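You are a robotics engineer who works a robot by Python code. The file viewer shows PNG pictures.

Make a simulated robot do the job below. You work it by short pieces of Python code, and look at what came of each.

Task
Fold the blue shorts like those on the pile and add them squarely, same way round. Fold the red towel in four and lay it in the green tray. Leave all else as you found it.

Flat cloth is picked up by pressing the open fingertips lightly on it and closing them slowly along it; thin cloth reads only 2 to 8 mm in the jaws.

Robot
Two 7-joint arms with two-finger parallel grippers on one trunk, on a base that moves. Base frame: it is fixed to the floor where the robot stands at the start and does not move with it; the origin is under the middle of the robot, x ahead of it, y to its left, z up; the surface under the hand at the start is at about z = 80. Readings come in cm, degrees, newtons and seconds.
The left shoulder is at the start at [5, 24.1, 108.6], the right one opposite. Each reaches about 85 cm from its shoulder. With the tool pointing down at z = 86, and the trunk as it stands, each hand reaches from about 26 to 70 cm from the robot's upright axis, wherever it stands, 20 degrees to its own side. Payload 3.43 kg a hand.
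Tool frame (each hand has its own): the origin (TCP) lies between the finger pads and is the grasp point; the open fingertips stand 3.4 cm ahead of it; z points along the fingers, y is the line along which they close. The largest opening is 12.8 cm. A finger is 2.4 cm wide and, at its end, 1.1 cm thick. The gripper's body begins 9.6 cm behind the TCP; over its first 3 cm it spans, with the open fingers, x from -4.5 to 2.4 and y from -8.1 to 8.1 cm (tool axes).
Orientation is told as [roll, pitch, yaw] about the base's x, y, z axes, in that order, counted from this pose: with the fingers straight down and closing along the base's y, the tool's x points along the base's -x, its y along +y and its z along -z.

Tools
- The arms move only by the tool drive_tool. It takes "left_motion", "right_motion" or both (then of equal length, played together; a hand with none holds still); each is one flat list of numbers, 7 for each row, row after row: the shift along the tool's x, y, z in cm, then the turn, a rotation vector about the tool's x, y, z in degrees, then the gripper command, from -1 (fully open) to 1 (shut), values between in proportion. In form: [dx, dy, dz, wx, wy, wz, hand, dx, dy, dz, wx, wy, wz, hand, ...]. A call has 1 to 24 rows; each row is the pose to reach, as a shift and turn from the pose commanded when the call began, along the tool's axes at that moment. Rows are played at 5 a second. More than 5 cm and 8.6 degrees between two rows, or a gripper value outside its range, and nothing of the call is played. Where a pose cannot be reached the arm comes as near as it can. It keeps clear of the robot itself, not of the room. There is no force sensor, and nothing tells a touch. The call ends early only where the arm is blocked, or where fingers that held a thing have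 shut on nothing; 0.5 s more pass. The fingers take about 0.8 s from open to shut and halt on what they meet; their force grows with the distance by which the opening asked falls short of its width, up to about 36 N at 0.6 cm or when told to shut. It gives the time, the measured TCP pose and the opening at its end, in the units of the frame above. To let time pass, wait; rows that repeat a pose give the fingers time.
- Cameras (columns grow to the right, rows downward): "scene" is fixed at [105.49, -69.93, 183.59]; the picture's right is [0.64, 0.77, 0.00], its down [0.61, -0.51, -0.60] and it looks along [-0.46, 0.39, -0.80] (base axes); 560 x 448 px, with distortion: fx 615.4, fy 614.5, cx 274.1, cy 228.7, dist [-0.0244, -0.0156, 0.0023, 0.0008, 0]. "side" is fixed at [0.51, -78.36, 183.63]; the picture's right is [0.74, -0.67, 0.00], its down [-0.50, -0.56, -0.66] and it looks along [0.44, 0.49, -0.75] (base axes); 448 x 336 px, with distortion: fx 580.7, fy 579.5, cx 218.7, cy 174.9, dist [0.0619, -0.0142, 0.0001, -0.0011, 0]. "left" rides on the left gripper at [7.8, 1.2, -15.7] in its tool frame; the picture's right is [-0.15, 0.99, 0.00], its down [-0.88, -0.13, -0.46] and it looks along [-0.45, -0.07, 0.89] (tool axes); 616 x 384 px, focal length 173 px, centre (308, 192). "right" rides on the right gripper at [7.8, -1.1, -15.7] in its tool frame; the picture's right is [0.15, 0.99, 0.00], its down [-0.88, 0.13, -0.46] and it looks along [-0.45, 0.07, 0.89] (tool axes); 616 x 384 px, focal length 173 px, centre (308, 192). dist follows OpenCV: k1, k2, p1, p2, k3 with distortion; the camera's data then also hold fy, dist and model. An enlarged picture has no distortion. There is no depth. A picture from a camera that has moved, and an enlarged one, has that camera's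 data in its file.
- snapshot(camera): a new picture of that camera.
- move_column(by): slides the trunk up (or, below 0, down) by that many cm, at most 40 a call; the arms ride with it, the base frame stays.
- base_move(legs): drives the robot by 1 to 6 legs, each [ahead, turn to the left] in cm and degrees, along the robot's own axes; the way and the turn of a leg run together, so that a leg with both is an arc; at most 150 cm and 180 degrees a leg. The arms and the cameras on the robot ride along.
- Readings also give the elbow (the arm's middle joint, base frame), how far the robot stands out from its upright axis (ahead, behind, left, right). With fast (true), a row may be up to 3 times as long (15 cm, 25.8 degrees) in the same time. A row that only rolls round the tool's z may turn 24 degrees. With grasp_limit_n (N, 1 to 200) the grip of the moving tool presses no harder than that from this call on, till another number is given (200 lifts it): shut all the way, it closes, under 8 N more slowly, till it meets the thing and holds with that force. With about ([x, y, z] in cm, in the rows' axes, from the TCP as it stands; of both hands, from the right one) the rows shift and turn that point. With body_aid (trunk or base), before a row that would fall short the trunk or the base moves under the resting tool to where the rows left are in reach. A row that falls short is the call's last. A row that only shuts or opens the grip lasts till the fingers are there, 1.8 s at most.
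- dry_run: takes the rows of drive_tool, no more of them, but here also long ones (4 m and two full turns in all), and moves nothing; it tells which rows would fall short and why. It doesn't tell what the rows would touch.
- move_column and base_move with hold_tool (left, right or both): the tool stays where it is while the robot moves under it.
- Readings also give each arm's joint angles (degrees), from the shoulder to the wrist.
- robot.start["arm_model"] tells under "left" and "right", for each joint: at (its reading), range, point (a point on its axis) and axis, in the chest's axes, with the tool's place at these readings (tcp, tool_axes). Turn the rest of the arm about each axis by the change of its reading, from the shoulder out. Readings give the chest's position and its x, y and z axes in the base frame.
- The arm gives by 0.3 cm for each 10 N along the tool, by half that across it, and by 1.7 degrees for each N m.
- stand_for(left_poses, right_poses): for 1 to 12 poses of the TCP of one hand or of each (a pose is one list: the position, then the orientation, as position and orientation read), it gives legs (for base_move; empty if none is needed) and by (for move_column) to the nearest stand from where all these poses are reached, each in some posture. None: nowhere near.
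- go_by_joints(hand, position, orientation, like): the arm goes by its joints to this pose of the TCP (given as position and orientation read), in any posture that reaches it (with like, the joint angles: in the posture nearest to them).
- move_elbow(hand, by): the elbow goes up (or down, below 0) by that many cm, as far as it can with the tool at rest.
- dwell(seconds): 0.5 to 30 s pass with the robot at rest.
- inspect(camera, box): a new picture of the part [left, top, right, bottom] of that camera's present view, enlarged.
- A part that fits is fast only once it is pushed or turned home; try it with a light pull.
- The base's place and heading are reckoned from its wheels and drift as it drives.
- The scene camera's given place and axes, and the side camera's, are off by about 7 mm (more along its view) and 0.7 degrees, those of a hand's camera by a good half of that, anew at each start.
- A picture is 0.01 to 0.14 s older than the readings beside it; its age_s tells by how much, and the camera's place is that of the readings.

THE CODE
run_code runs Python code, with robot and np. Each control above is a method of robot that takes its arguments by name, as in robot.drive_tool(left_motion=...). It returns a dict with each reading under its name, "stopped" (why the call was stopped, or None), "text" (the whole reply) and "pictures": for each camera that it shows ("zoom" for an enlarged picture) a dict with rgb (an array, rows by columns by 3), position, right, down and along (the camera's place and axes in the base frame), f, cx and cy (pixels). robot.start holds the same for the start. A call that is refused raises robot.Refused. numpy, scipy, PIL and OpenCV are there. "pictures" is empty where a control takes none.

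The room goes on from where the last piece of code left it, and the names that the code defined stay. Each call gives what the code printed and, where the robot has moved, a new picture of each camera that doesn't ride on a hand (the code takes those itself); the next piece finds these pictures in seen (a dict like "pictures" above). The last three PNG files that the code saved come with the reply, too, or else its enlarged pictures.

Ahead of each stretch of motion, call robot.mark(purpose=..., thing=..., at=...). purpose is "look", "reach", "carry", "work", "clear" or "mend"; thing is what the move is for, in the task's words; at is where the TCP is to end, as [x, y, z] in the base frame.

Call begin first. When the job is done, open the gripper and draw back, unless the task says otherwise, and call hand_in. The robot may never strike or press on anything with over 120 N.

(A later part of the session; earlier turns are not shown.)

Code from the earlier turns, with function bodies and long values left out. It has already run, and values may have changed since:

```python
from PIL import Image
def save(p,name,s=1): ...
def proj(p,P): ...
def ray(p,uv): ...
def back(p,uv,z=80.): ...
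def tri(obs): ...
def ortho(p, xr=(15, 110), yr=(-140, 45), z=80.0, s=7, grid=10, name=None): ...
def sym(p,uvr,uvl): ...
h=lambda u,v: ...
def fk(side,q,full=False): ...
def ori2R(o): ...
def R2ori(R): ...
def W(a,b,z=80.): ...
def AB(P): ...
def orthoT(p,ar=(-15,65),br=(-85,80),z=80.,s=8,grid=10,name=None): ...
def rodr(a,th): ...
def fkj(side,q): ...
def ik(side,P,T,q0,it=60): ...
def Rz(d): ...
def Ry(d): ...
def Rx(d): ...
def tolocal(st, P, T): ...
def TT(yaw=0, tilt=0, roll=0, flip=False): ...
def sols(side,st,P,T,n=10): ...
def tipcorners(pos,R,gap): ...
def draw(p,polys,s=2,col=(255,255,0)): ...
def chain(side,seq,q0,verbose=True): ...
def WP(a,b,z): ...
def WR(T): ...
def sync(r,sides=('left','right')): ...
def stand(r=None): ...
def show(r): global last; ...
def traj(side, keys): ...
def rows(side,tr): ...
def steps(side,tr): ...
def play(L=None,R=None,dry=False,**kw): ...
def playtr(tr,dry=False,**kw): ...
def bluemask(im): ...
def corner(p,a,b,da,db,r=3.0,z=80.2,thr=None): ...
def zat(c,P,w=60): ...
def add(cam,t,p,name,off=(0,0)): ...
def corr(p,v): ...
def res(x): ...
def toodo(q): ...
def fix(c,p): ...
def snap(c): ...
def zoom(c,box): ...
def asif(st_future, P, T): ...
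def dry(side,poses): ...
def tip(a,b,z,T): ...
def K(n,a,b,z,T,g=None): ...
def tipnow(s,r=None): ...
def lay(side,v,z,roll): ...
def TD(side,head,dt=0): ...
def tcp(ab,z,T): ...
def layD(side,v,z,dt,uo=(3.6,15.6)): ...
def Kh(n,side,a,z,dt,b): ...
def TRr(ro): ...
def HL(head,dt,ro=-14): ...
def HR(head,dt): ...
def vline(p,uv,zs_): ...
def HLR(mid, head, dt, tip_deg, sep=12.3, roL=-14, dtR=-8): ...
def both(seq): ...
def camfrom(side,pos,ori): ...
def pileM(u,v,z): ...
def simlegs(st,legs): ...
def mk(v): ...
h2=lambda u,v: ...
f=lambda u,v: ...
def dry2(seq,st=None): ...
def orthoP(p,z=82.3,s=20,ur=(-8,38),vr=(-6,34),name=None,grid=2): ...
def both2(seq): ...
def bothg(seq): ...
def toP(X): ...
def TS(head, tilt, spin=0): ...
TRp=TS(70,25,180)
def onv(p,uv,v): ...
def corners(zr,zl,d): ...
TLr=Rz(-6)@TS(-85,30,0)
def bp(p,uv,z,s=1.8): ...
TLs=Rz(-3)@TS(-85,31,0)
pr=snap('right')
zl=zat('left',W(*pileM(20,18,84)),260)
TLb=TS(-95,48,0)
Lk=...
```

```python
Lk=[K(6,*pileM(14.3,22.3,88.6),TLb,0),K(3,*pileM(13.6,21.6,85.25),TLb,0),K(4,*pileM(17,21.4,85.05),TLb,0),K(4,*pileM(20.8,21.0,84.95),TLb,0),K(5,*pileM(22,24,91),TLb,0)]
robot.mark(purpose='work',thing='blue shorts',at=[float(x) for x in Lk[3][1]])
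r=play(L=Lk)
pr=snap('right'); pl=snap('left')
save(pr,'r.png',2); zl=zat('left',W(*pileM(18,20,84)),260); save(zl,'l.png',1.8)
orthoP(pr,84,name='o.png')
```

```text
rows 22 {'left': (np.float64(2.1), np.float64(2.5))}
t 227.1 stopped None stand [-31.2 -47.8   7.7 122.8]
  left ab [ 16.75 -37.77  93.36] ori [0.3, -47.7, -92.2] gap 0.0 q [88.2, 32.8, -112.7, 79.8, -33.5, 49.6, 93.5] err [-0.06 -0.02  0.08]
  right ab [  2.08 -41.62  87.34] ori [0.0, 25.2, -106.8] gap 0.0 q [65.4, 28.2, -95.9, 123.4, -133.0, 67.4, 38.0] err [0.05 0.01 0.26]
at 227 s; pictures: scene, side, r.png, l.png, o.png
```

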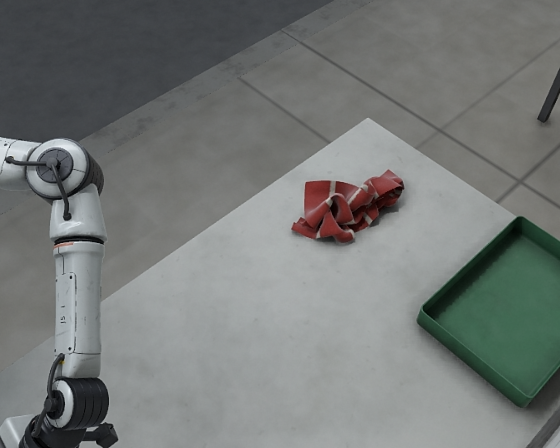

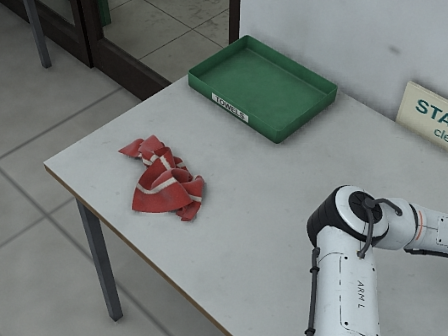

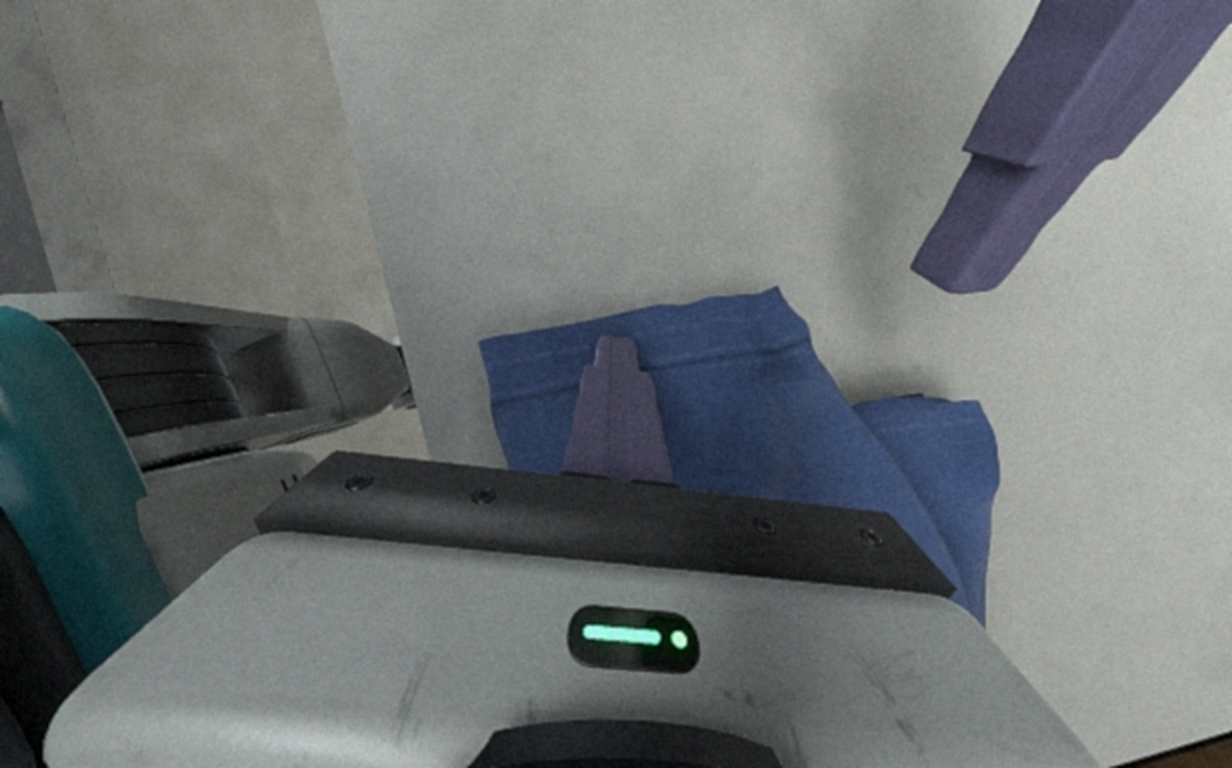

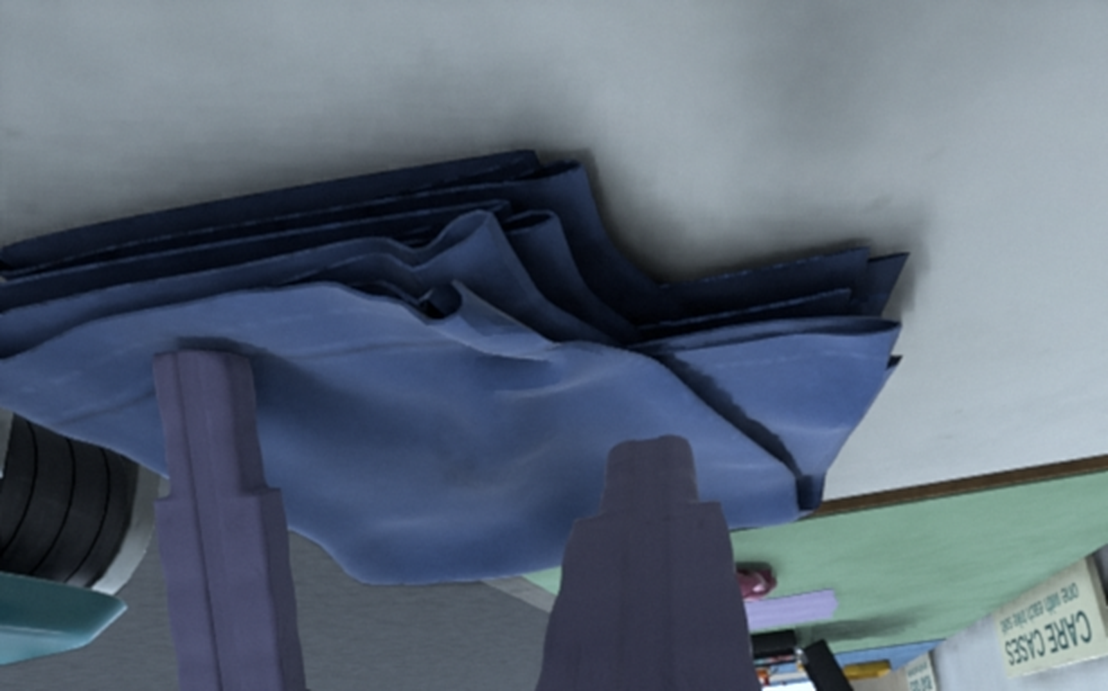

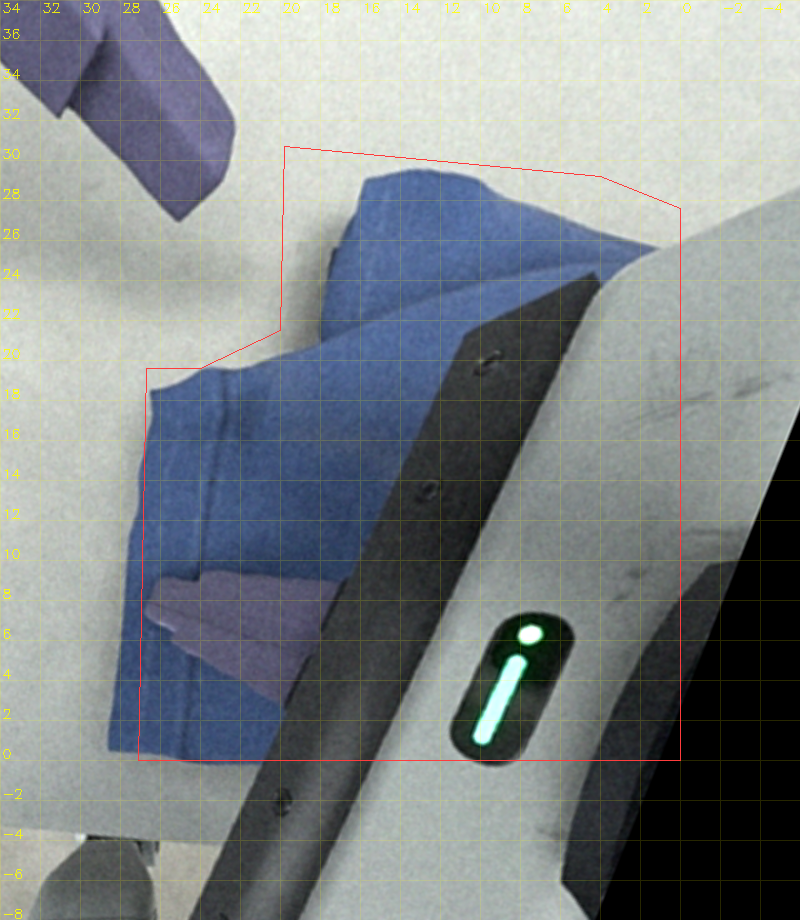

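```python
TRq=TS(75,33,180)
Rk=[K(4,*pileM(8.5,23.5,91),TRp,0),K(7,*pileM(16,3,95),TS(72,28,180),0),K(6,*pileM(20,-7.5,88),TRq,0)]
play(R=Rk,dry=True)
robot.mark(purpose='mend',thing='pile of shorts',at=[float(x) for x in tip(*pileM(20.5,-5,82),TRq)[0]])
r=play(R=Rk)
pr=snap('right'); pl=snap('left')
save(pr,'r.png',2); save(pl,'l.png',2)
orthoP(pr,83,ur=(-10,36),vr=(-10,32),name='o.png')
```

```text
rows 17 {'right': (np.float64(4.0), np.float64(1.0))}
every row is in reach
rows 17 {'right': (np.float64(4.0), np.float64(1.0))}
t 231.0 stopped None stand [-31.2 -47.8   7.7 122.7]
  left ab [ 16.79 -37.77  93.32] ori [0.3, -47.7, -92.3] gap 0.0 q [88.2, 32.7, -112.7, 79.7, -33.5, 49.7, 93.4] err [-0.02 -0.02  0.04]
  right ab [ 16.98 -73.58  90.83] ori [0.2, 33.2, -102.1] gap 0.0 q [64.8, 79.5, -83.9, 103.8, -71.1, 50.4, -55.3] err [-0.05  0.03 -0.02]
at 231 s; pictures: scene, side, r.png, l.png, o.png
```

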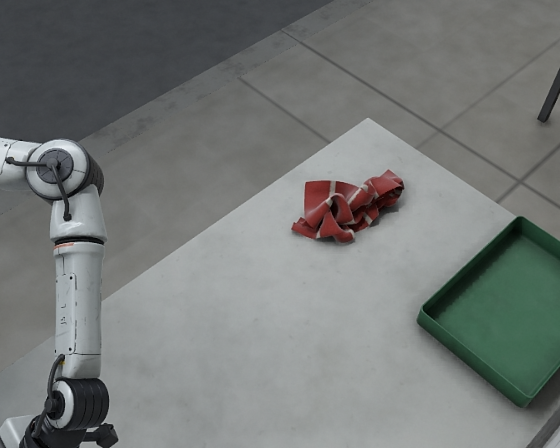

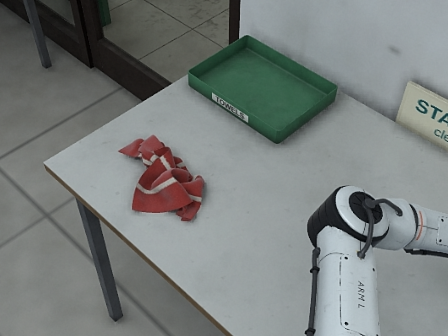

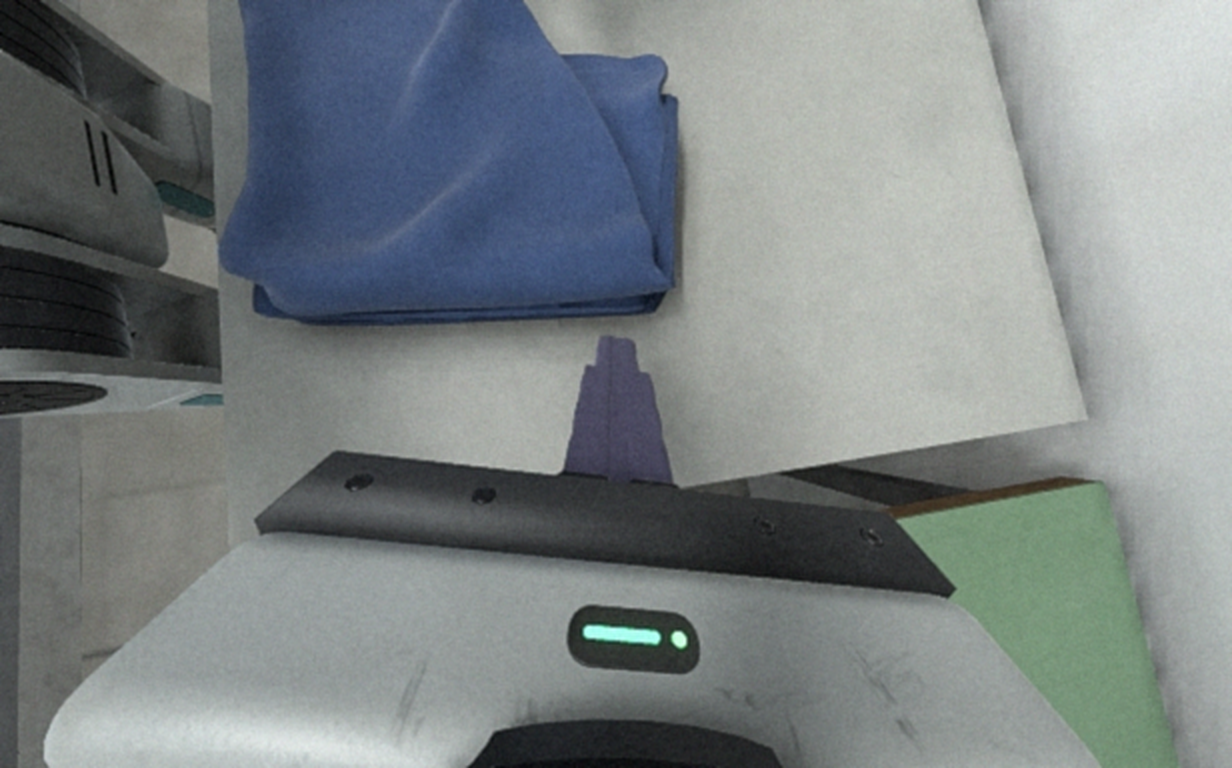

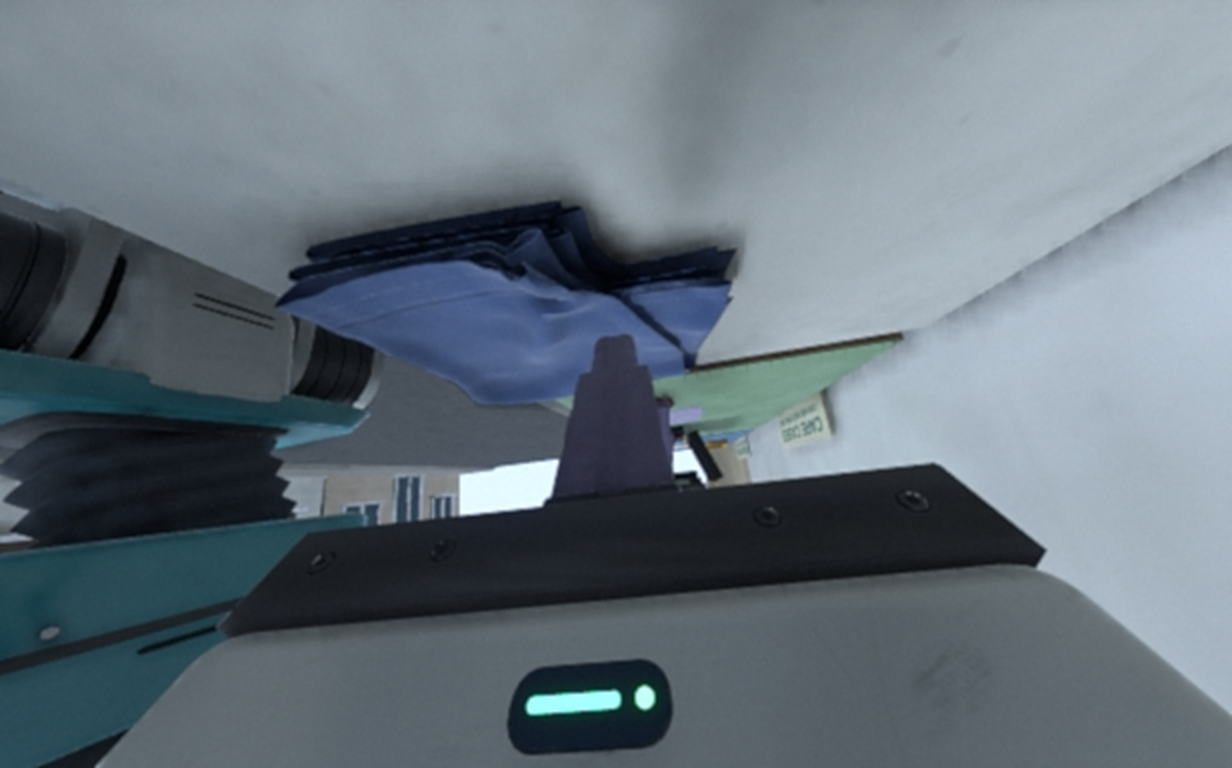

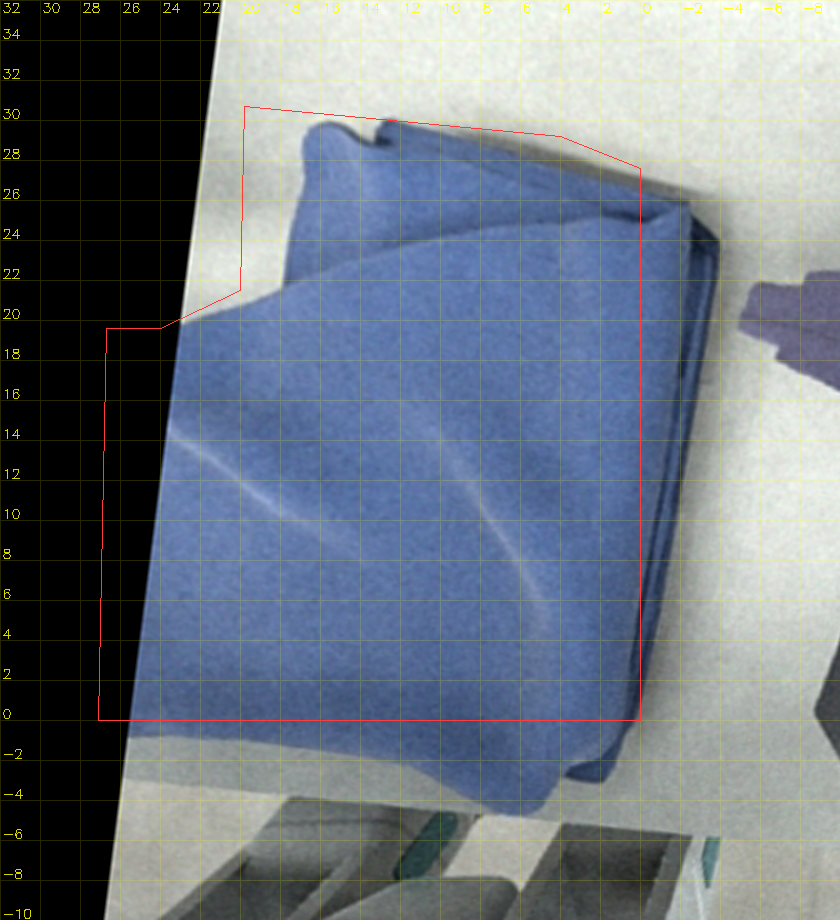

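```python
Rk=[K(5,*pileM(19.8,-5.6,81.6),TRq,0),K(3,*pileM(21,-4.0,81.6),TRq,0),K(7,*pileM(24.4,-1.1,81.6),TS(82,33,180),0)]
r=play(R=Rk)
pr=snap('right'); pl=snap('left')
save(pr,'r.png',2); zl=zat('left',W(*pileM(22,20,83)),260); save(zl,'l.png',1.8)
orthoP(pr,82,ur=(-10,36),vr=(-10,32),name='o.png')
```

```text
rows 15 {'right': (np.float64(2.0), np.float64(1.0))}
t 234.7 stopped None stand [-31.2 -47.8   7.7 122.7]
  left ab [ 16.79 -37.79  93.32] ori [0.3, -47.7, -92.3] gap 0.0 q [88.2, 32.7, -112.7, 79.8, -33.5, 49.7, 93.5] err [-0.02 -0.04  0.04]
  right ab [ 20.99 -66.89  84.54] ori [0.1, 33.0, -95.0] gap 0.0 q [64.0, 61.4, -88.0, 89.2, -72.3, 48.3, -60.5] err [-0.05 -0.02  0.09]
at 235 s; pictures: scene, side, r.png, l.png, o.png
```

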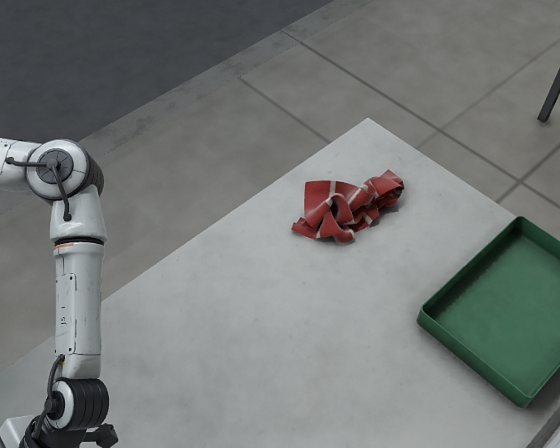

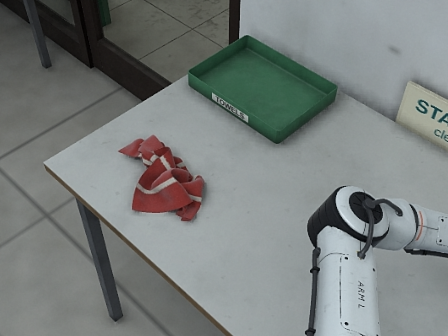

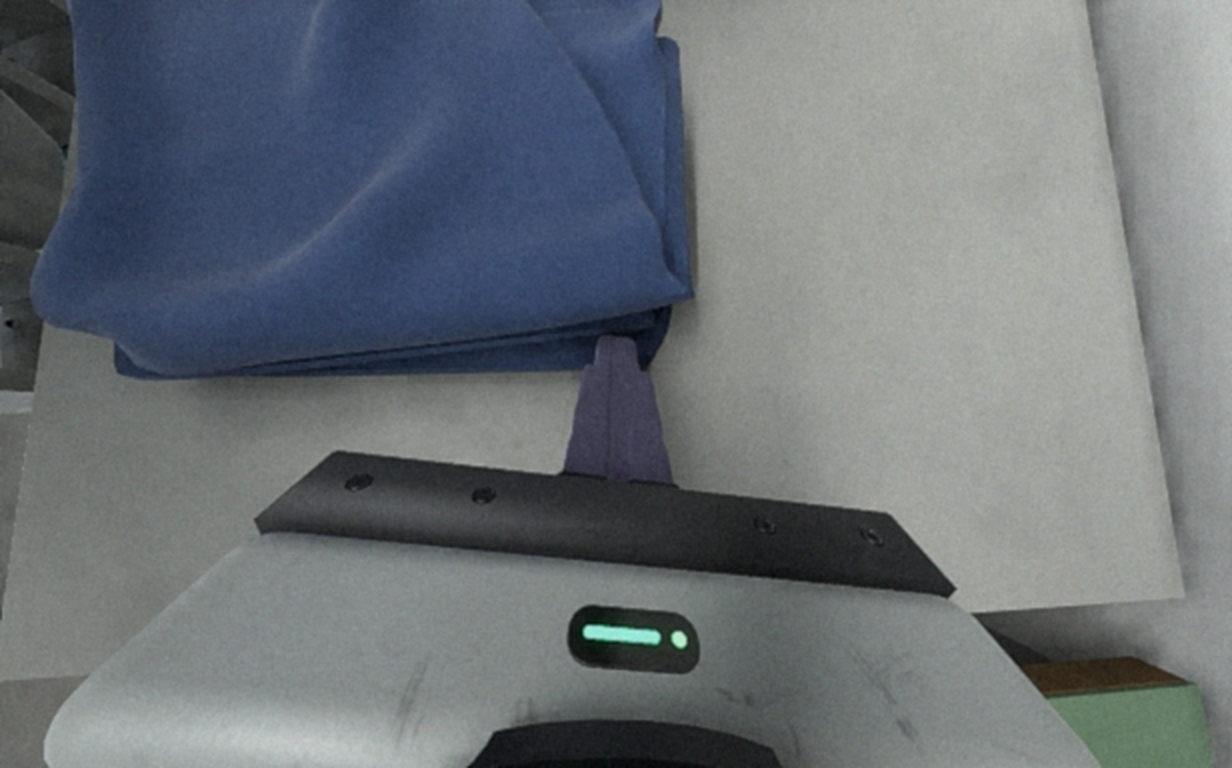

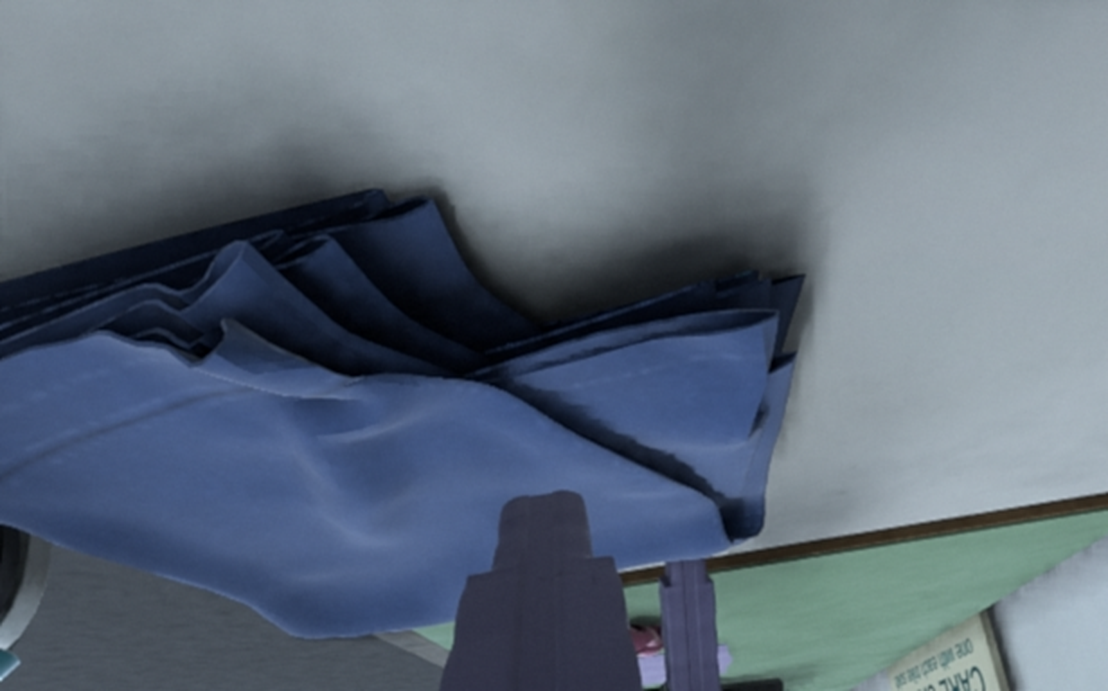

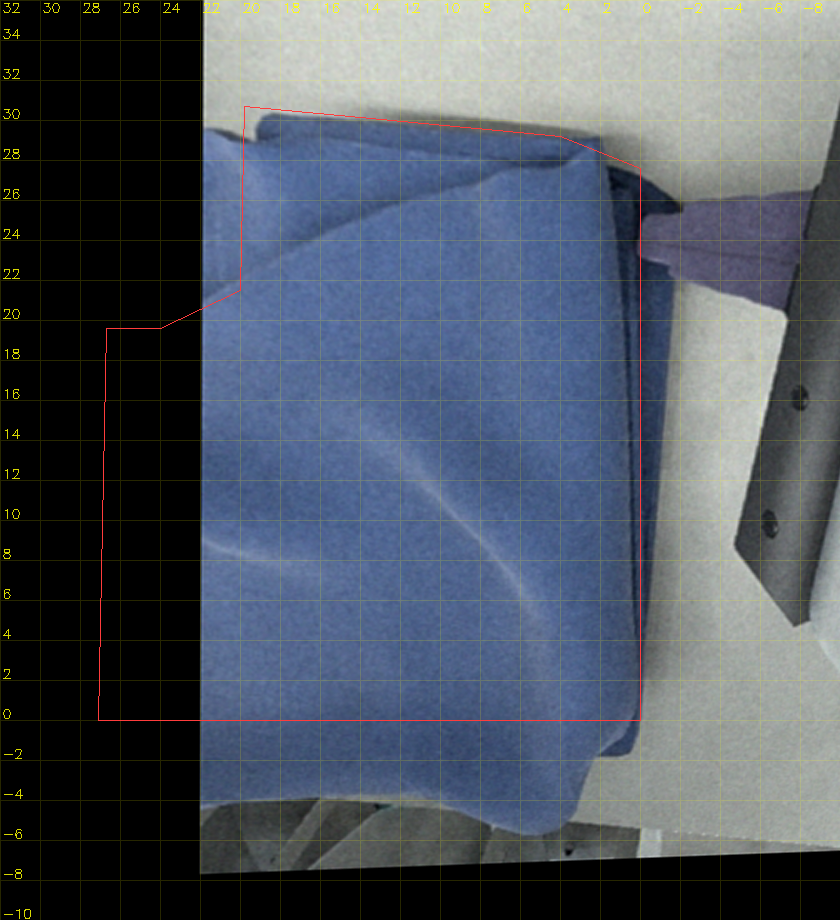

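```python
zl=zat('left',W(*pileM(28,20,82)),110); save(zl,'l.png',1.8)
zr=zoom('right',[40,110,360,250]); save(zr,'r.png',2)
for k,P in{'hem1':(28.46,20.12,81.95),'hem2':(30.09,18.98,81.7),'hem3':(29.45,20.1,80.26),'hem4':(31.3,18.95,80.1)}.items(): print(k,(proj(zl,W(*pileM(*P)))*1.8).round(0))
print(zr['rgb'].shape, toP(zr['position']), toP(zl['position']))
```

```text
hem1 [594. 334.]
hem2 [711. 338.]
hem3 [645. 212.]
hem4 [776. 221.]
(384, 616, 3) [ 22.15  -4.49 101.69] [26.25 41.66 97.83]
at 235 s; pictures: l.png, r.png
```

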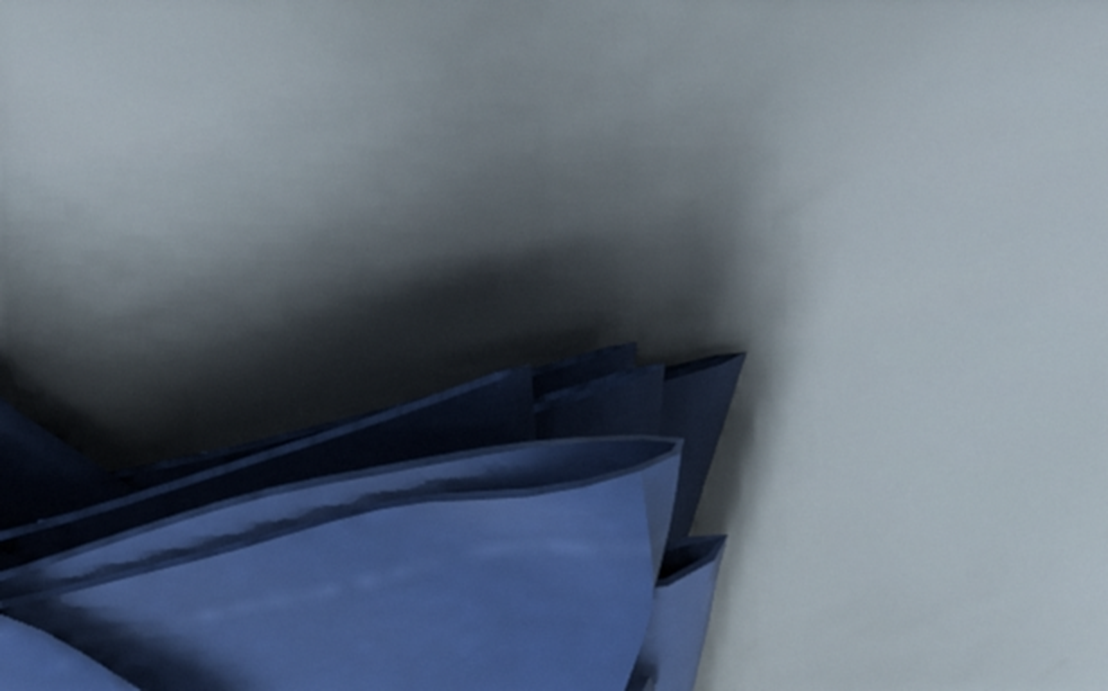

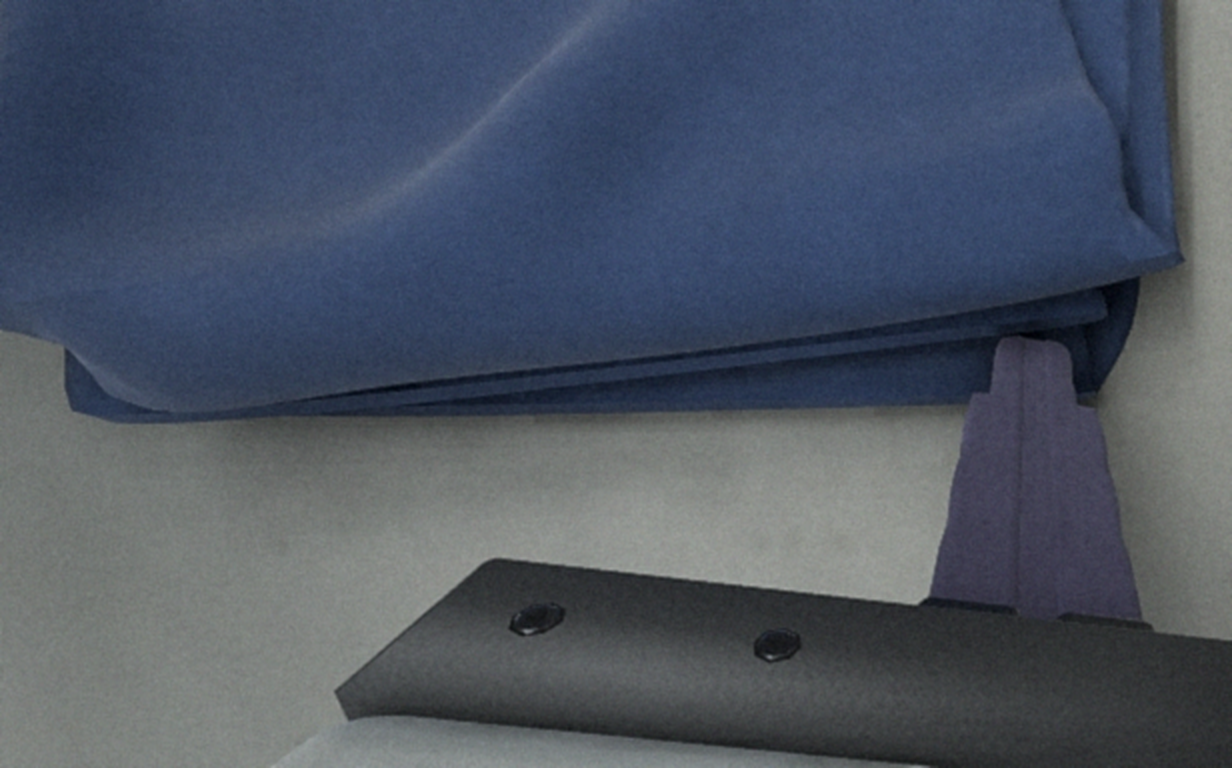

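```python
print('hem1',bp(zl,(530,366),81.95),'orig 28.46 20.12')
print('hem2',bp(zl,(664,365),81.7),'orig 30.09 18.98')
print('hem3',bp(zl,(636,343),80.26),'orig 29.45 20.1')
print('hem4',bp(zl,(745,352),80.1),'orig 31.3 18.95')
print('leg',bp(zl,(683,439),83.56)); print('low',bp(zl,(726,536),83.5))
for n,uv,z in[('bot near',(72,410),80.8),('bot near2',(120,421),80.8),('bot mid',(600,413),80.8),('bot far',(1098,392),80.8),('top mid',(600,388),82.4),('top far',(1106,316),82.4),('top near',(300,415),82.4),('mine far',(1183,260),84.0),('mine mid',(600,366),84.3),('mine near',(200,410),84.3)]:
    print(n,bp(zr,uv,z,2))
```

```text
hem1 [27.56 19.82 81.95] orig 28.46 20.12
hem2 [29.45 18.67 81.7 ] orig 30.09 18.98
hem3 [29.31 17.34 80.26] orig 29.45 20.1
hem4 [31.01 16.16 80.1 ] orig 31.3 18.95
leg [29.34 19.6  83.56]
low [30.03 16.71 83.5 ]
bot near [-3.07  0.73 80.8 ]
bot near2 [-1.84  0.29 80.8 ]
bot mid [11.14 -0.81 80.8 ]
bot far [26.29 -1.68 80.8 ]
top mid [12.02 -0.39 82.4 ]
top far [26.49  0.36 82.4 ]
top near [ 4.34 -0.36 82.4 ]
mine far [28.49  1.35 84.  ]
mine mid [13.04 -0.23 84.3 ]
mine near [ 3.9  -0.42 84.3 ]
at 235 s; pictures: none, as the robot has not moved
```

```python
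TRv=TS(92,2,180)
Rk=[K(3,*pileM(23.8,-3.0,82.0),TS(85,25,180),0),K(5,*pileM(23.2,-3.8,80.7),TRv,0),K(2,*pileM(23.3,-3.2,80.6),TRv,0),K(6,*pileM(24.1,-0.95,80.6),TRv,0)]
Lk=[K(5,*pileM(24,26.3,83.5),TLb,0),K(4,*pileM(24,23.8,81.9),TLb,0)]
play(L=Lk,R=Rk,dry=True)
robot.mark(purpose='mend',thing='pile of shorts',at=[float(x) for x in Rk[-1][1]])
r=play(L=Lk,R=Rk)
pr=snap('right'); pl=snap('left')
save(pr,'r.png',2); zl=zat('left',W(*pileM(24,20,83)),220); save(zl,'l.png',1.8)
orthoP(pr,82,ur=(-10,36),vr=(-10,32),name='o.png')
```

```text
rows 16 {'left': (np.float64(2.3), np.float64(0.0)), 'right': (np.float64(0.8), np.float64(4.8))}
every row is in reach
rows 16 {'left': (np.float64(2.3), np.float64(0.0)), 'right': (np.float64(0.8), np.float64(4.8))}
t 238.2 stopped None stand [-31.2 -47.8   7.7 122.8]
  left ab [ 18.82 -37.76  84.29] ori [0.2, -47.8, -92.3] gap 0.0 q [75.3, 24.6, -110.1, 61.3, -32.3, 52.2, 82.2] err [-0.    0.01  0.11]
  right ab [ 20.98 -65.56  83.93] ori [0.1, 1.2, -85.2] gap 0.0 q [76.7, 44.3, -98.6, 88.9, -99.0, 71.1, -37.2] err [ 0.02 -0.52 -0.07]
at 238 s; pictures: scene, side, r.png, l.png, o.png
```

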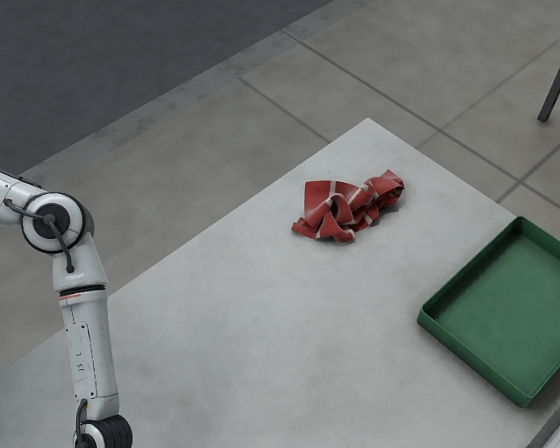

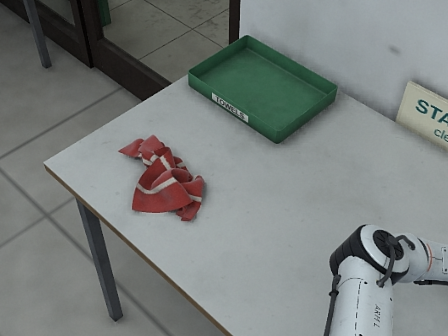

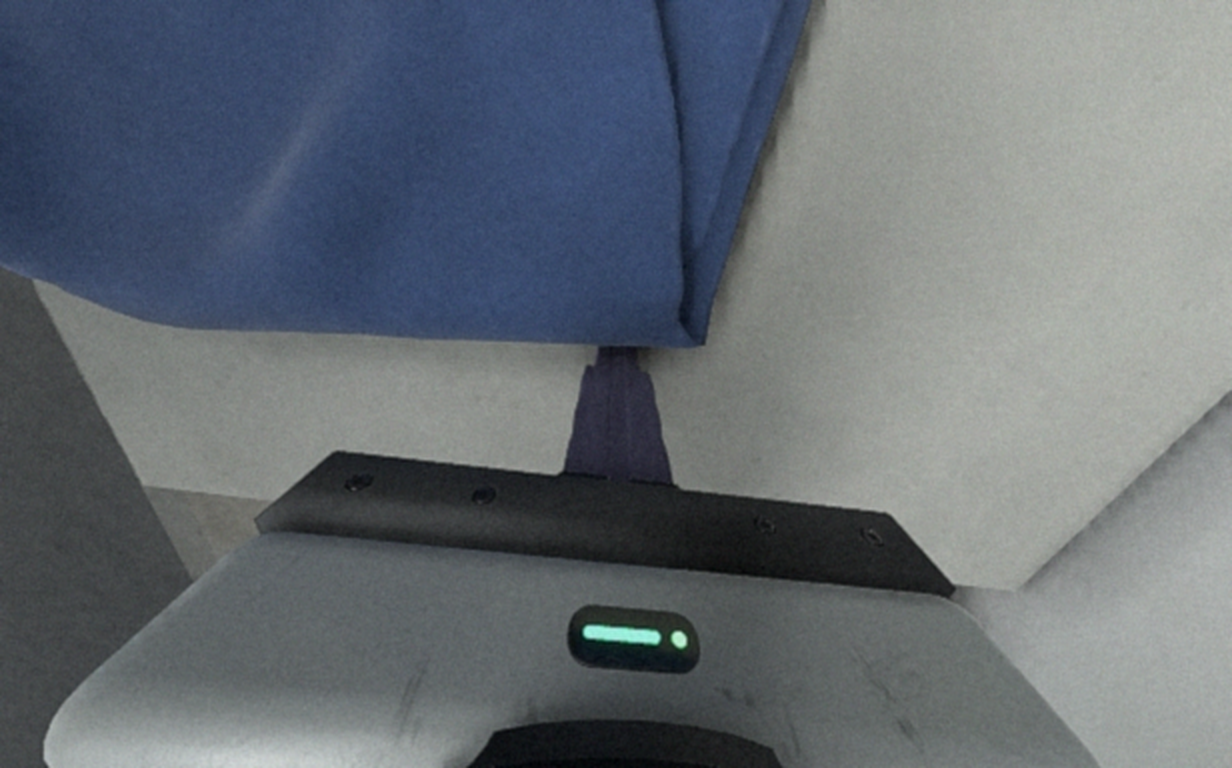

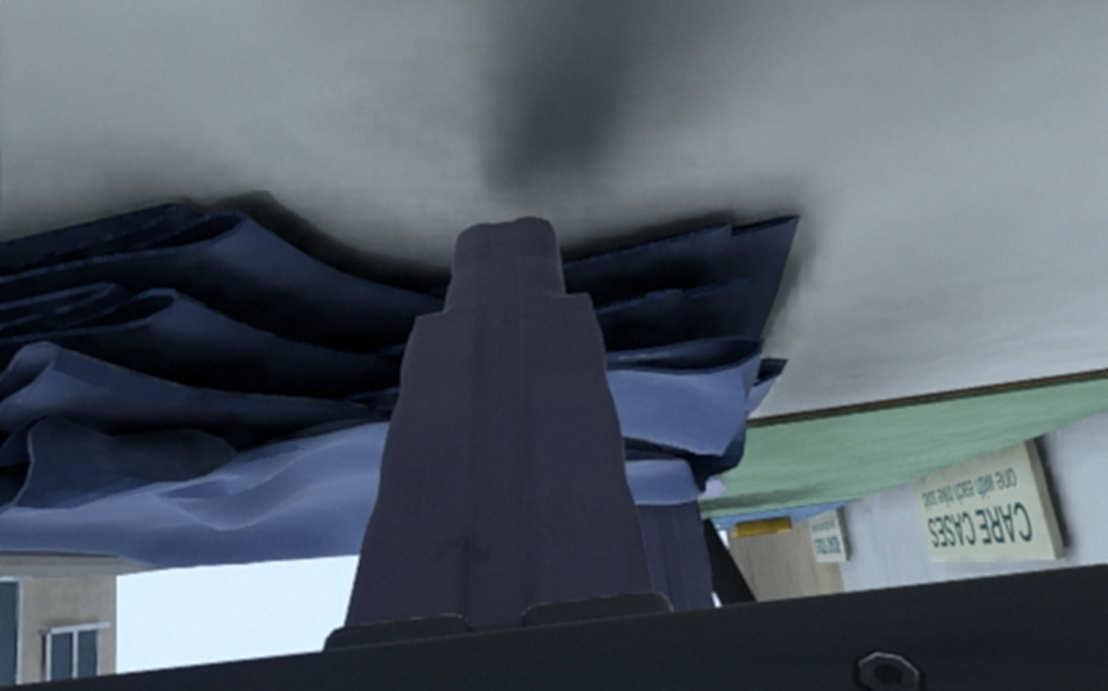

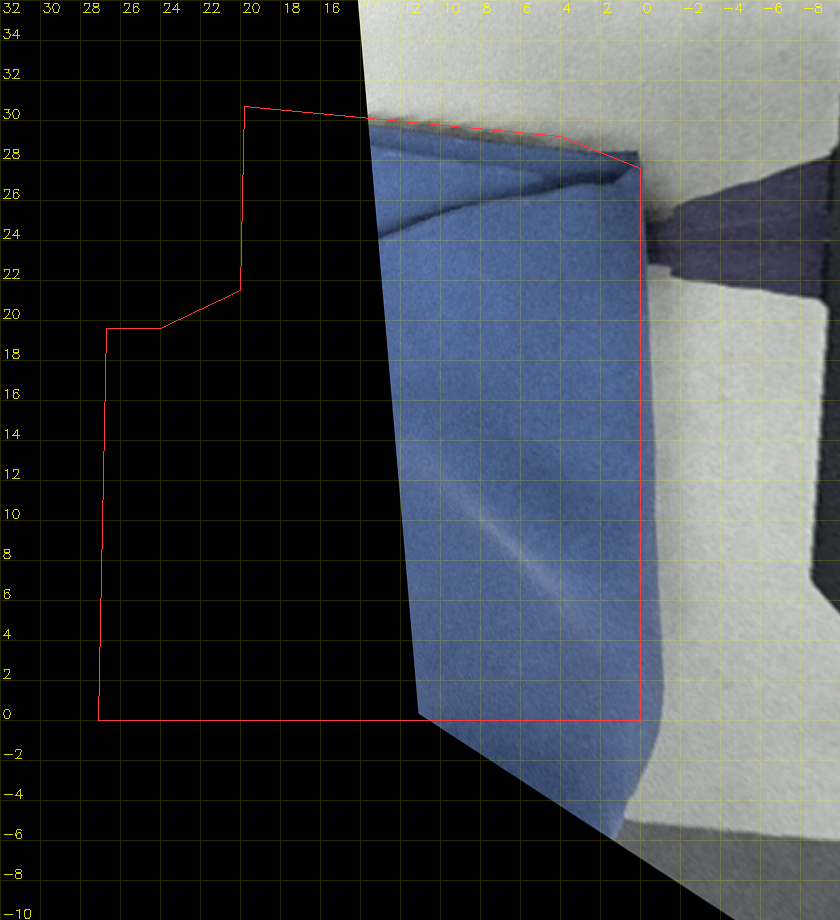

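```python
print('hem1',bp(zl,(682,289),81.95),'orig 28.46 20.12')
print('hem2',bp(zl,(748,281),81.7),'orig 30.09 18.98')
print('hem3',bp(zl,(732,224),80.26),'orig 29.45 20.1')
print('hem4',bp(zl,(799,215),80.1),'orig 31.3 18.95')
Rk=[K(2,*pileM(24,-2.8,81),TRv,0),K(4,*pileM(22,-4,90),TS(90,8,180),0),K(7,*pileM(12,-3,99),TS(88,22,180),0)]
Lk=[K(3,*pileM(24,26.5,84),TLb,0),K(9,*pileM(19,33,97),TS(-92,22,0),0)]
play(L=Lk,R=Rk,dry=True)
robot.mark(purpose='clear',thing='pile of shorts',at=[float(x) for x in Rk[-1][1]])
r=play(L=Lk,R=Rk)
pr=snap('right'); pl=snap('left')
save(pr,'r.png',2); save(pl,'l.png',2)
a=orthoP(pr,84); b=orthoP(pl,84); Image.fromarray(np.hstack([a,b])).save('o.png')
```

```text
hem1 [27.36 19.56 81.95] orig 28.46 20.12
hem2 [29.04 18.35 81.7 ] orig 30.09 18.98
hem3 [28.9  18.98 80.26] orig 29.45 20.1
hem4 [30.67 18.2  80.1 ] orig 31.3 18.95
rows 13 {'left': (np.float64(2.4), np.float64(2.9)), 'right': (np.float64(3.0), np.float64(2.0))}
every row is in reach
rows 13 {'left': (np.float64(2.4), np.float64(2.9)), 'right': (np.float64(3.0), np.float64(2.0))}
t 241.2 stopped None stand [-31.2 -47.8   7.7 122.7]
  left ab [ 12.81 -30.27 100.17] ori [0.2, -22.1, -89.2] gap 0.0 q [116.1, 36.9, -126.7, 100.1, -51.9, 53.7, 122.8] err [-0.    0.04  0.02]
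  right ab [  9.08 -69.33 102.18] ori [0.2, 21.8, -89.3] gap 0.0 q [88.6, 81.1, -85.6, 124.6, -75.5, 75.0, -37.7] err [0.   0.02 0.03]
at 241 s; pictures: scene, side, r.png, l.png, o.png
```

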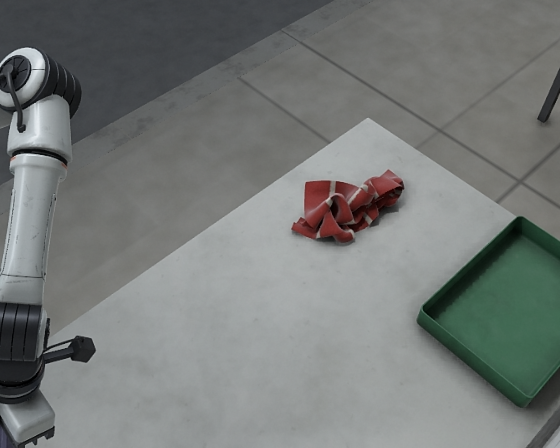

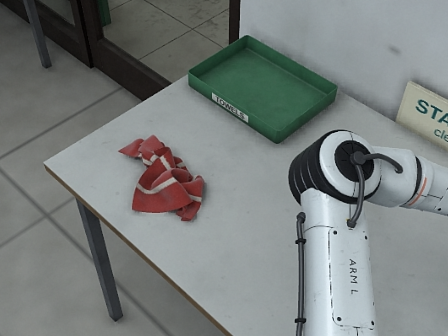

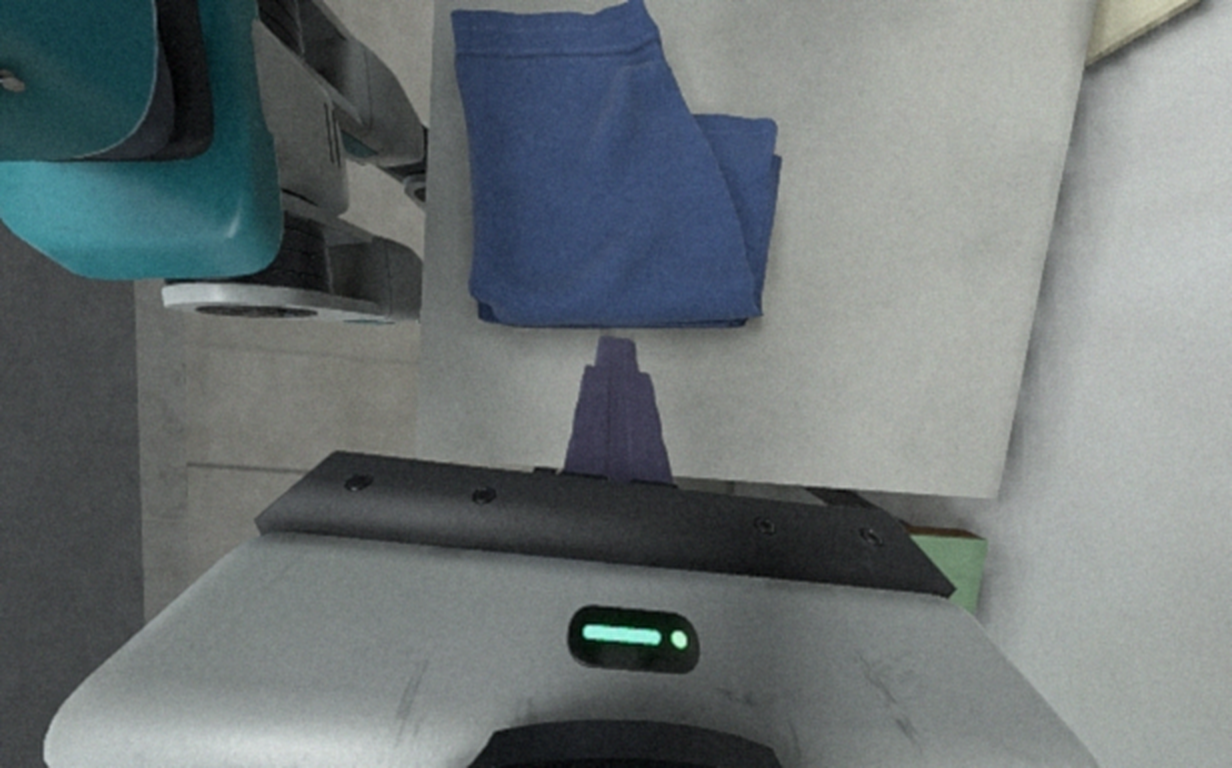

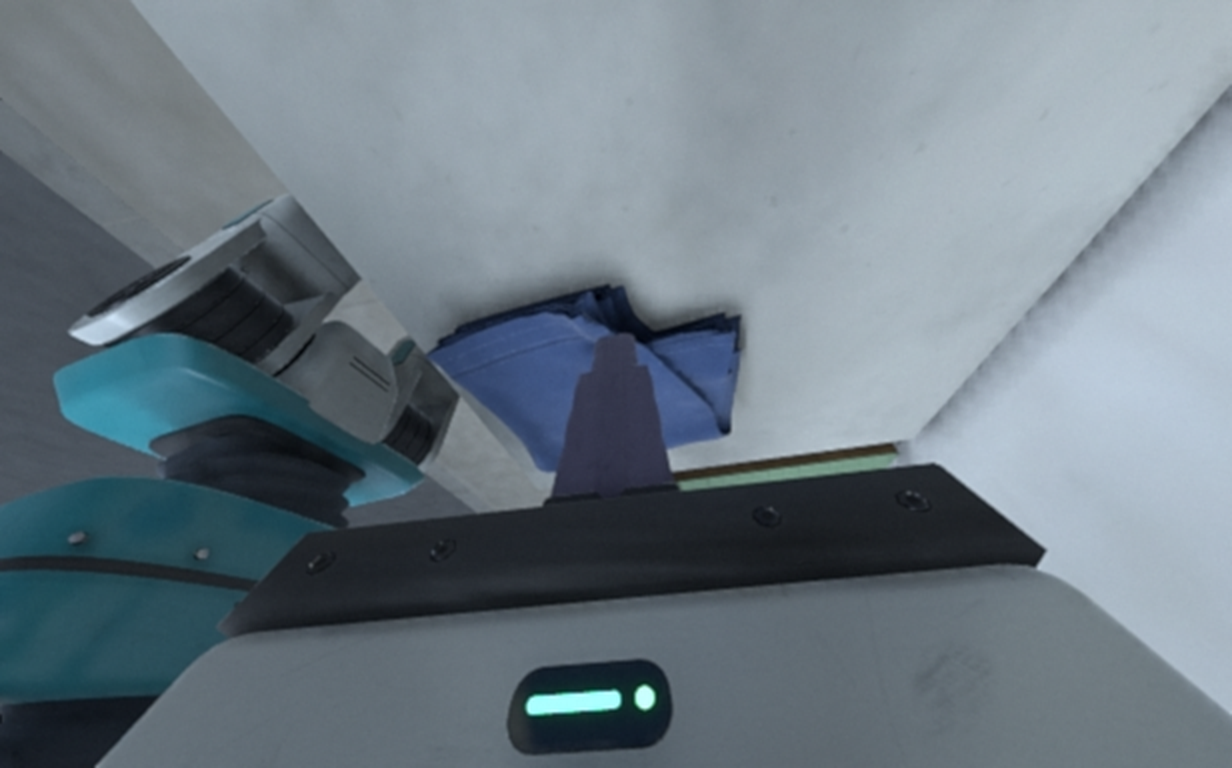

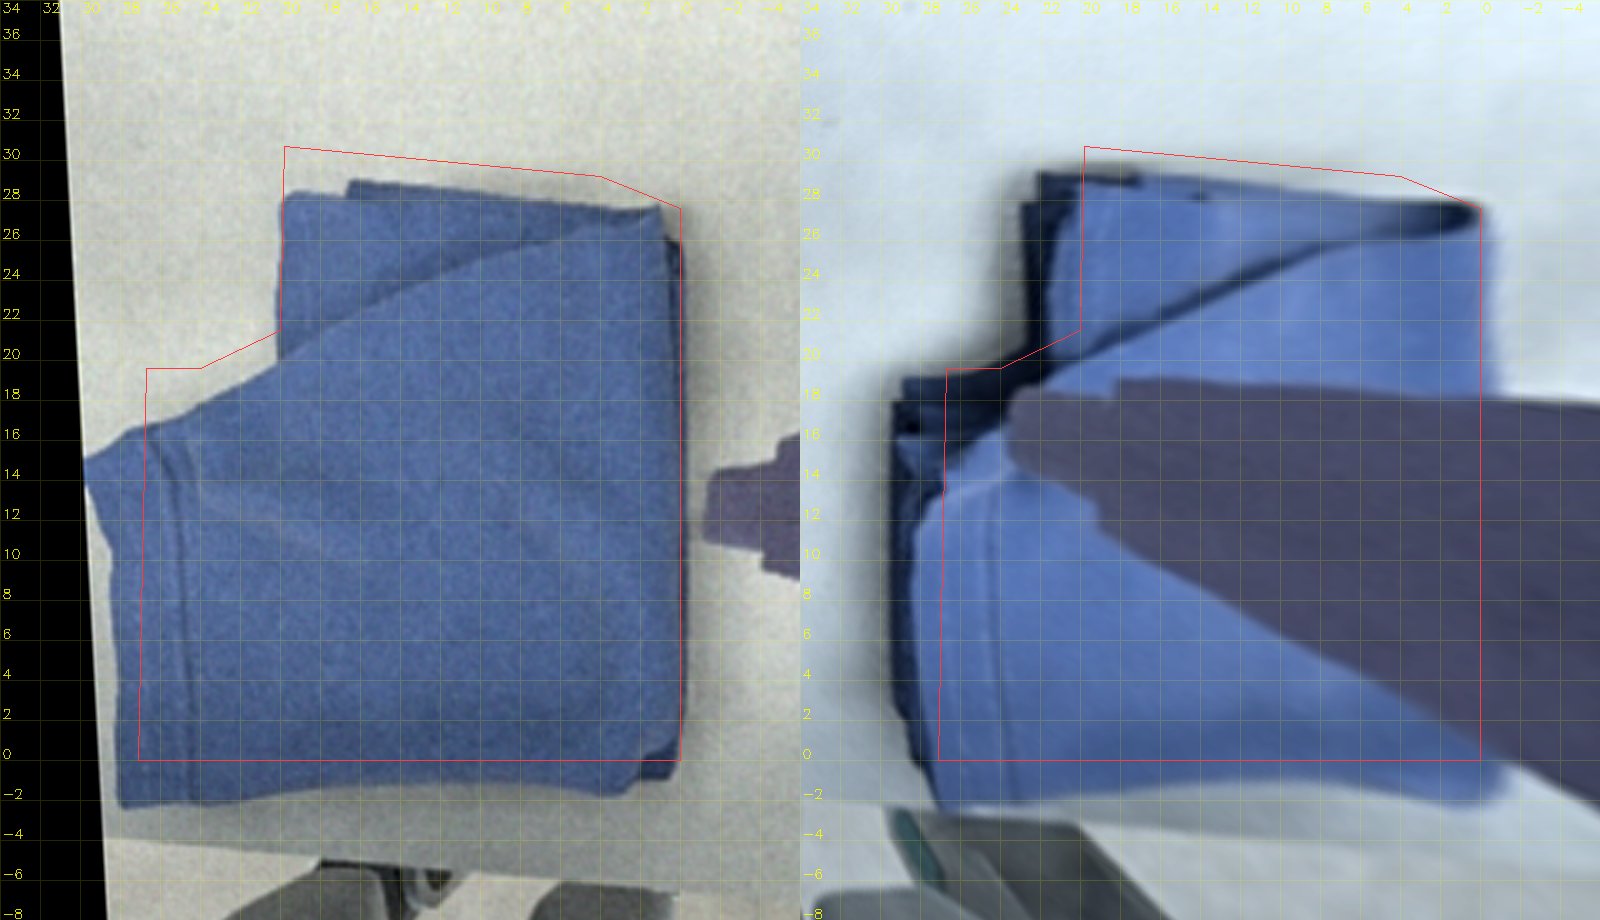

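```python
zr=zoom('right',[210,0,410,175]); zl=zoom('left',[200,130,390,250])
save(zr,'r.png',1.8); save(zl,'l.png',1.8); print(zr['rgb'].shape,zl['rgb'].shape)
for k,(a,b) in {'hump':((472,288),(545,468)),'waist corner':((453,11),(429,354)),'far crease':((761,316),(729,432))}.items():
    X,e=tri([(pr,np.array(a)/2),(pl,np.array(b)/2)]); print(k,toP(X),e)
```

```text
(384, 616, 3) (384, 616, 3)
hump [-0.33  2.93 85.81] [array([2.7, 0.8]), array([-1.6,  0.6])]
waist corner [-1.82 27.35 84.59] [array([0.9, 0.7]), array([-0.7,  0.3])]
far crease [27.63  0.85 84.27] [array([0.4, 0. ]), array([-0.3, -0.1])]
at 241 s; pictures: r.png, l.png
```

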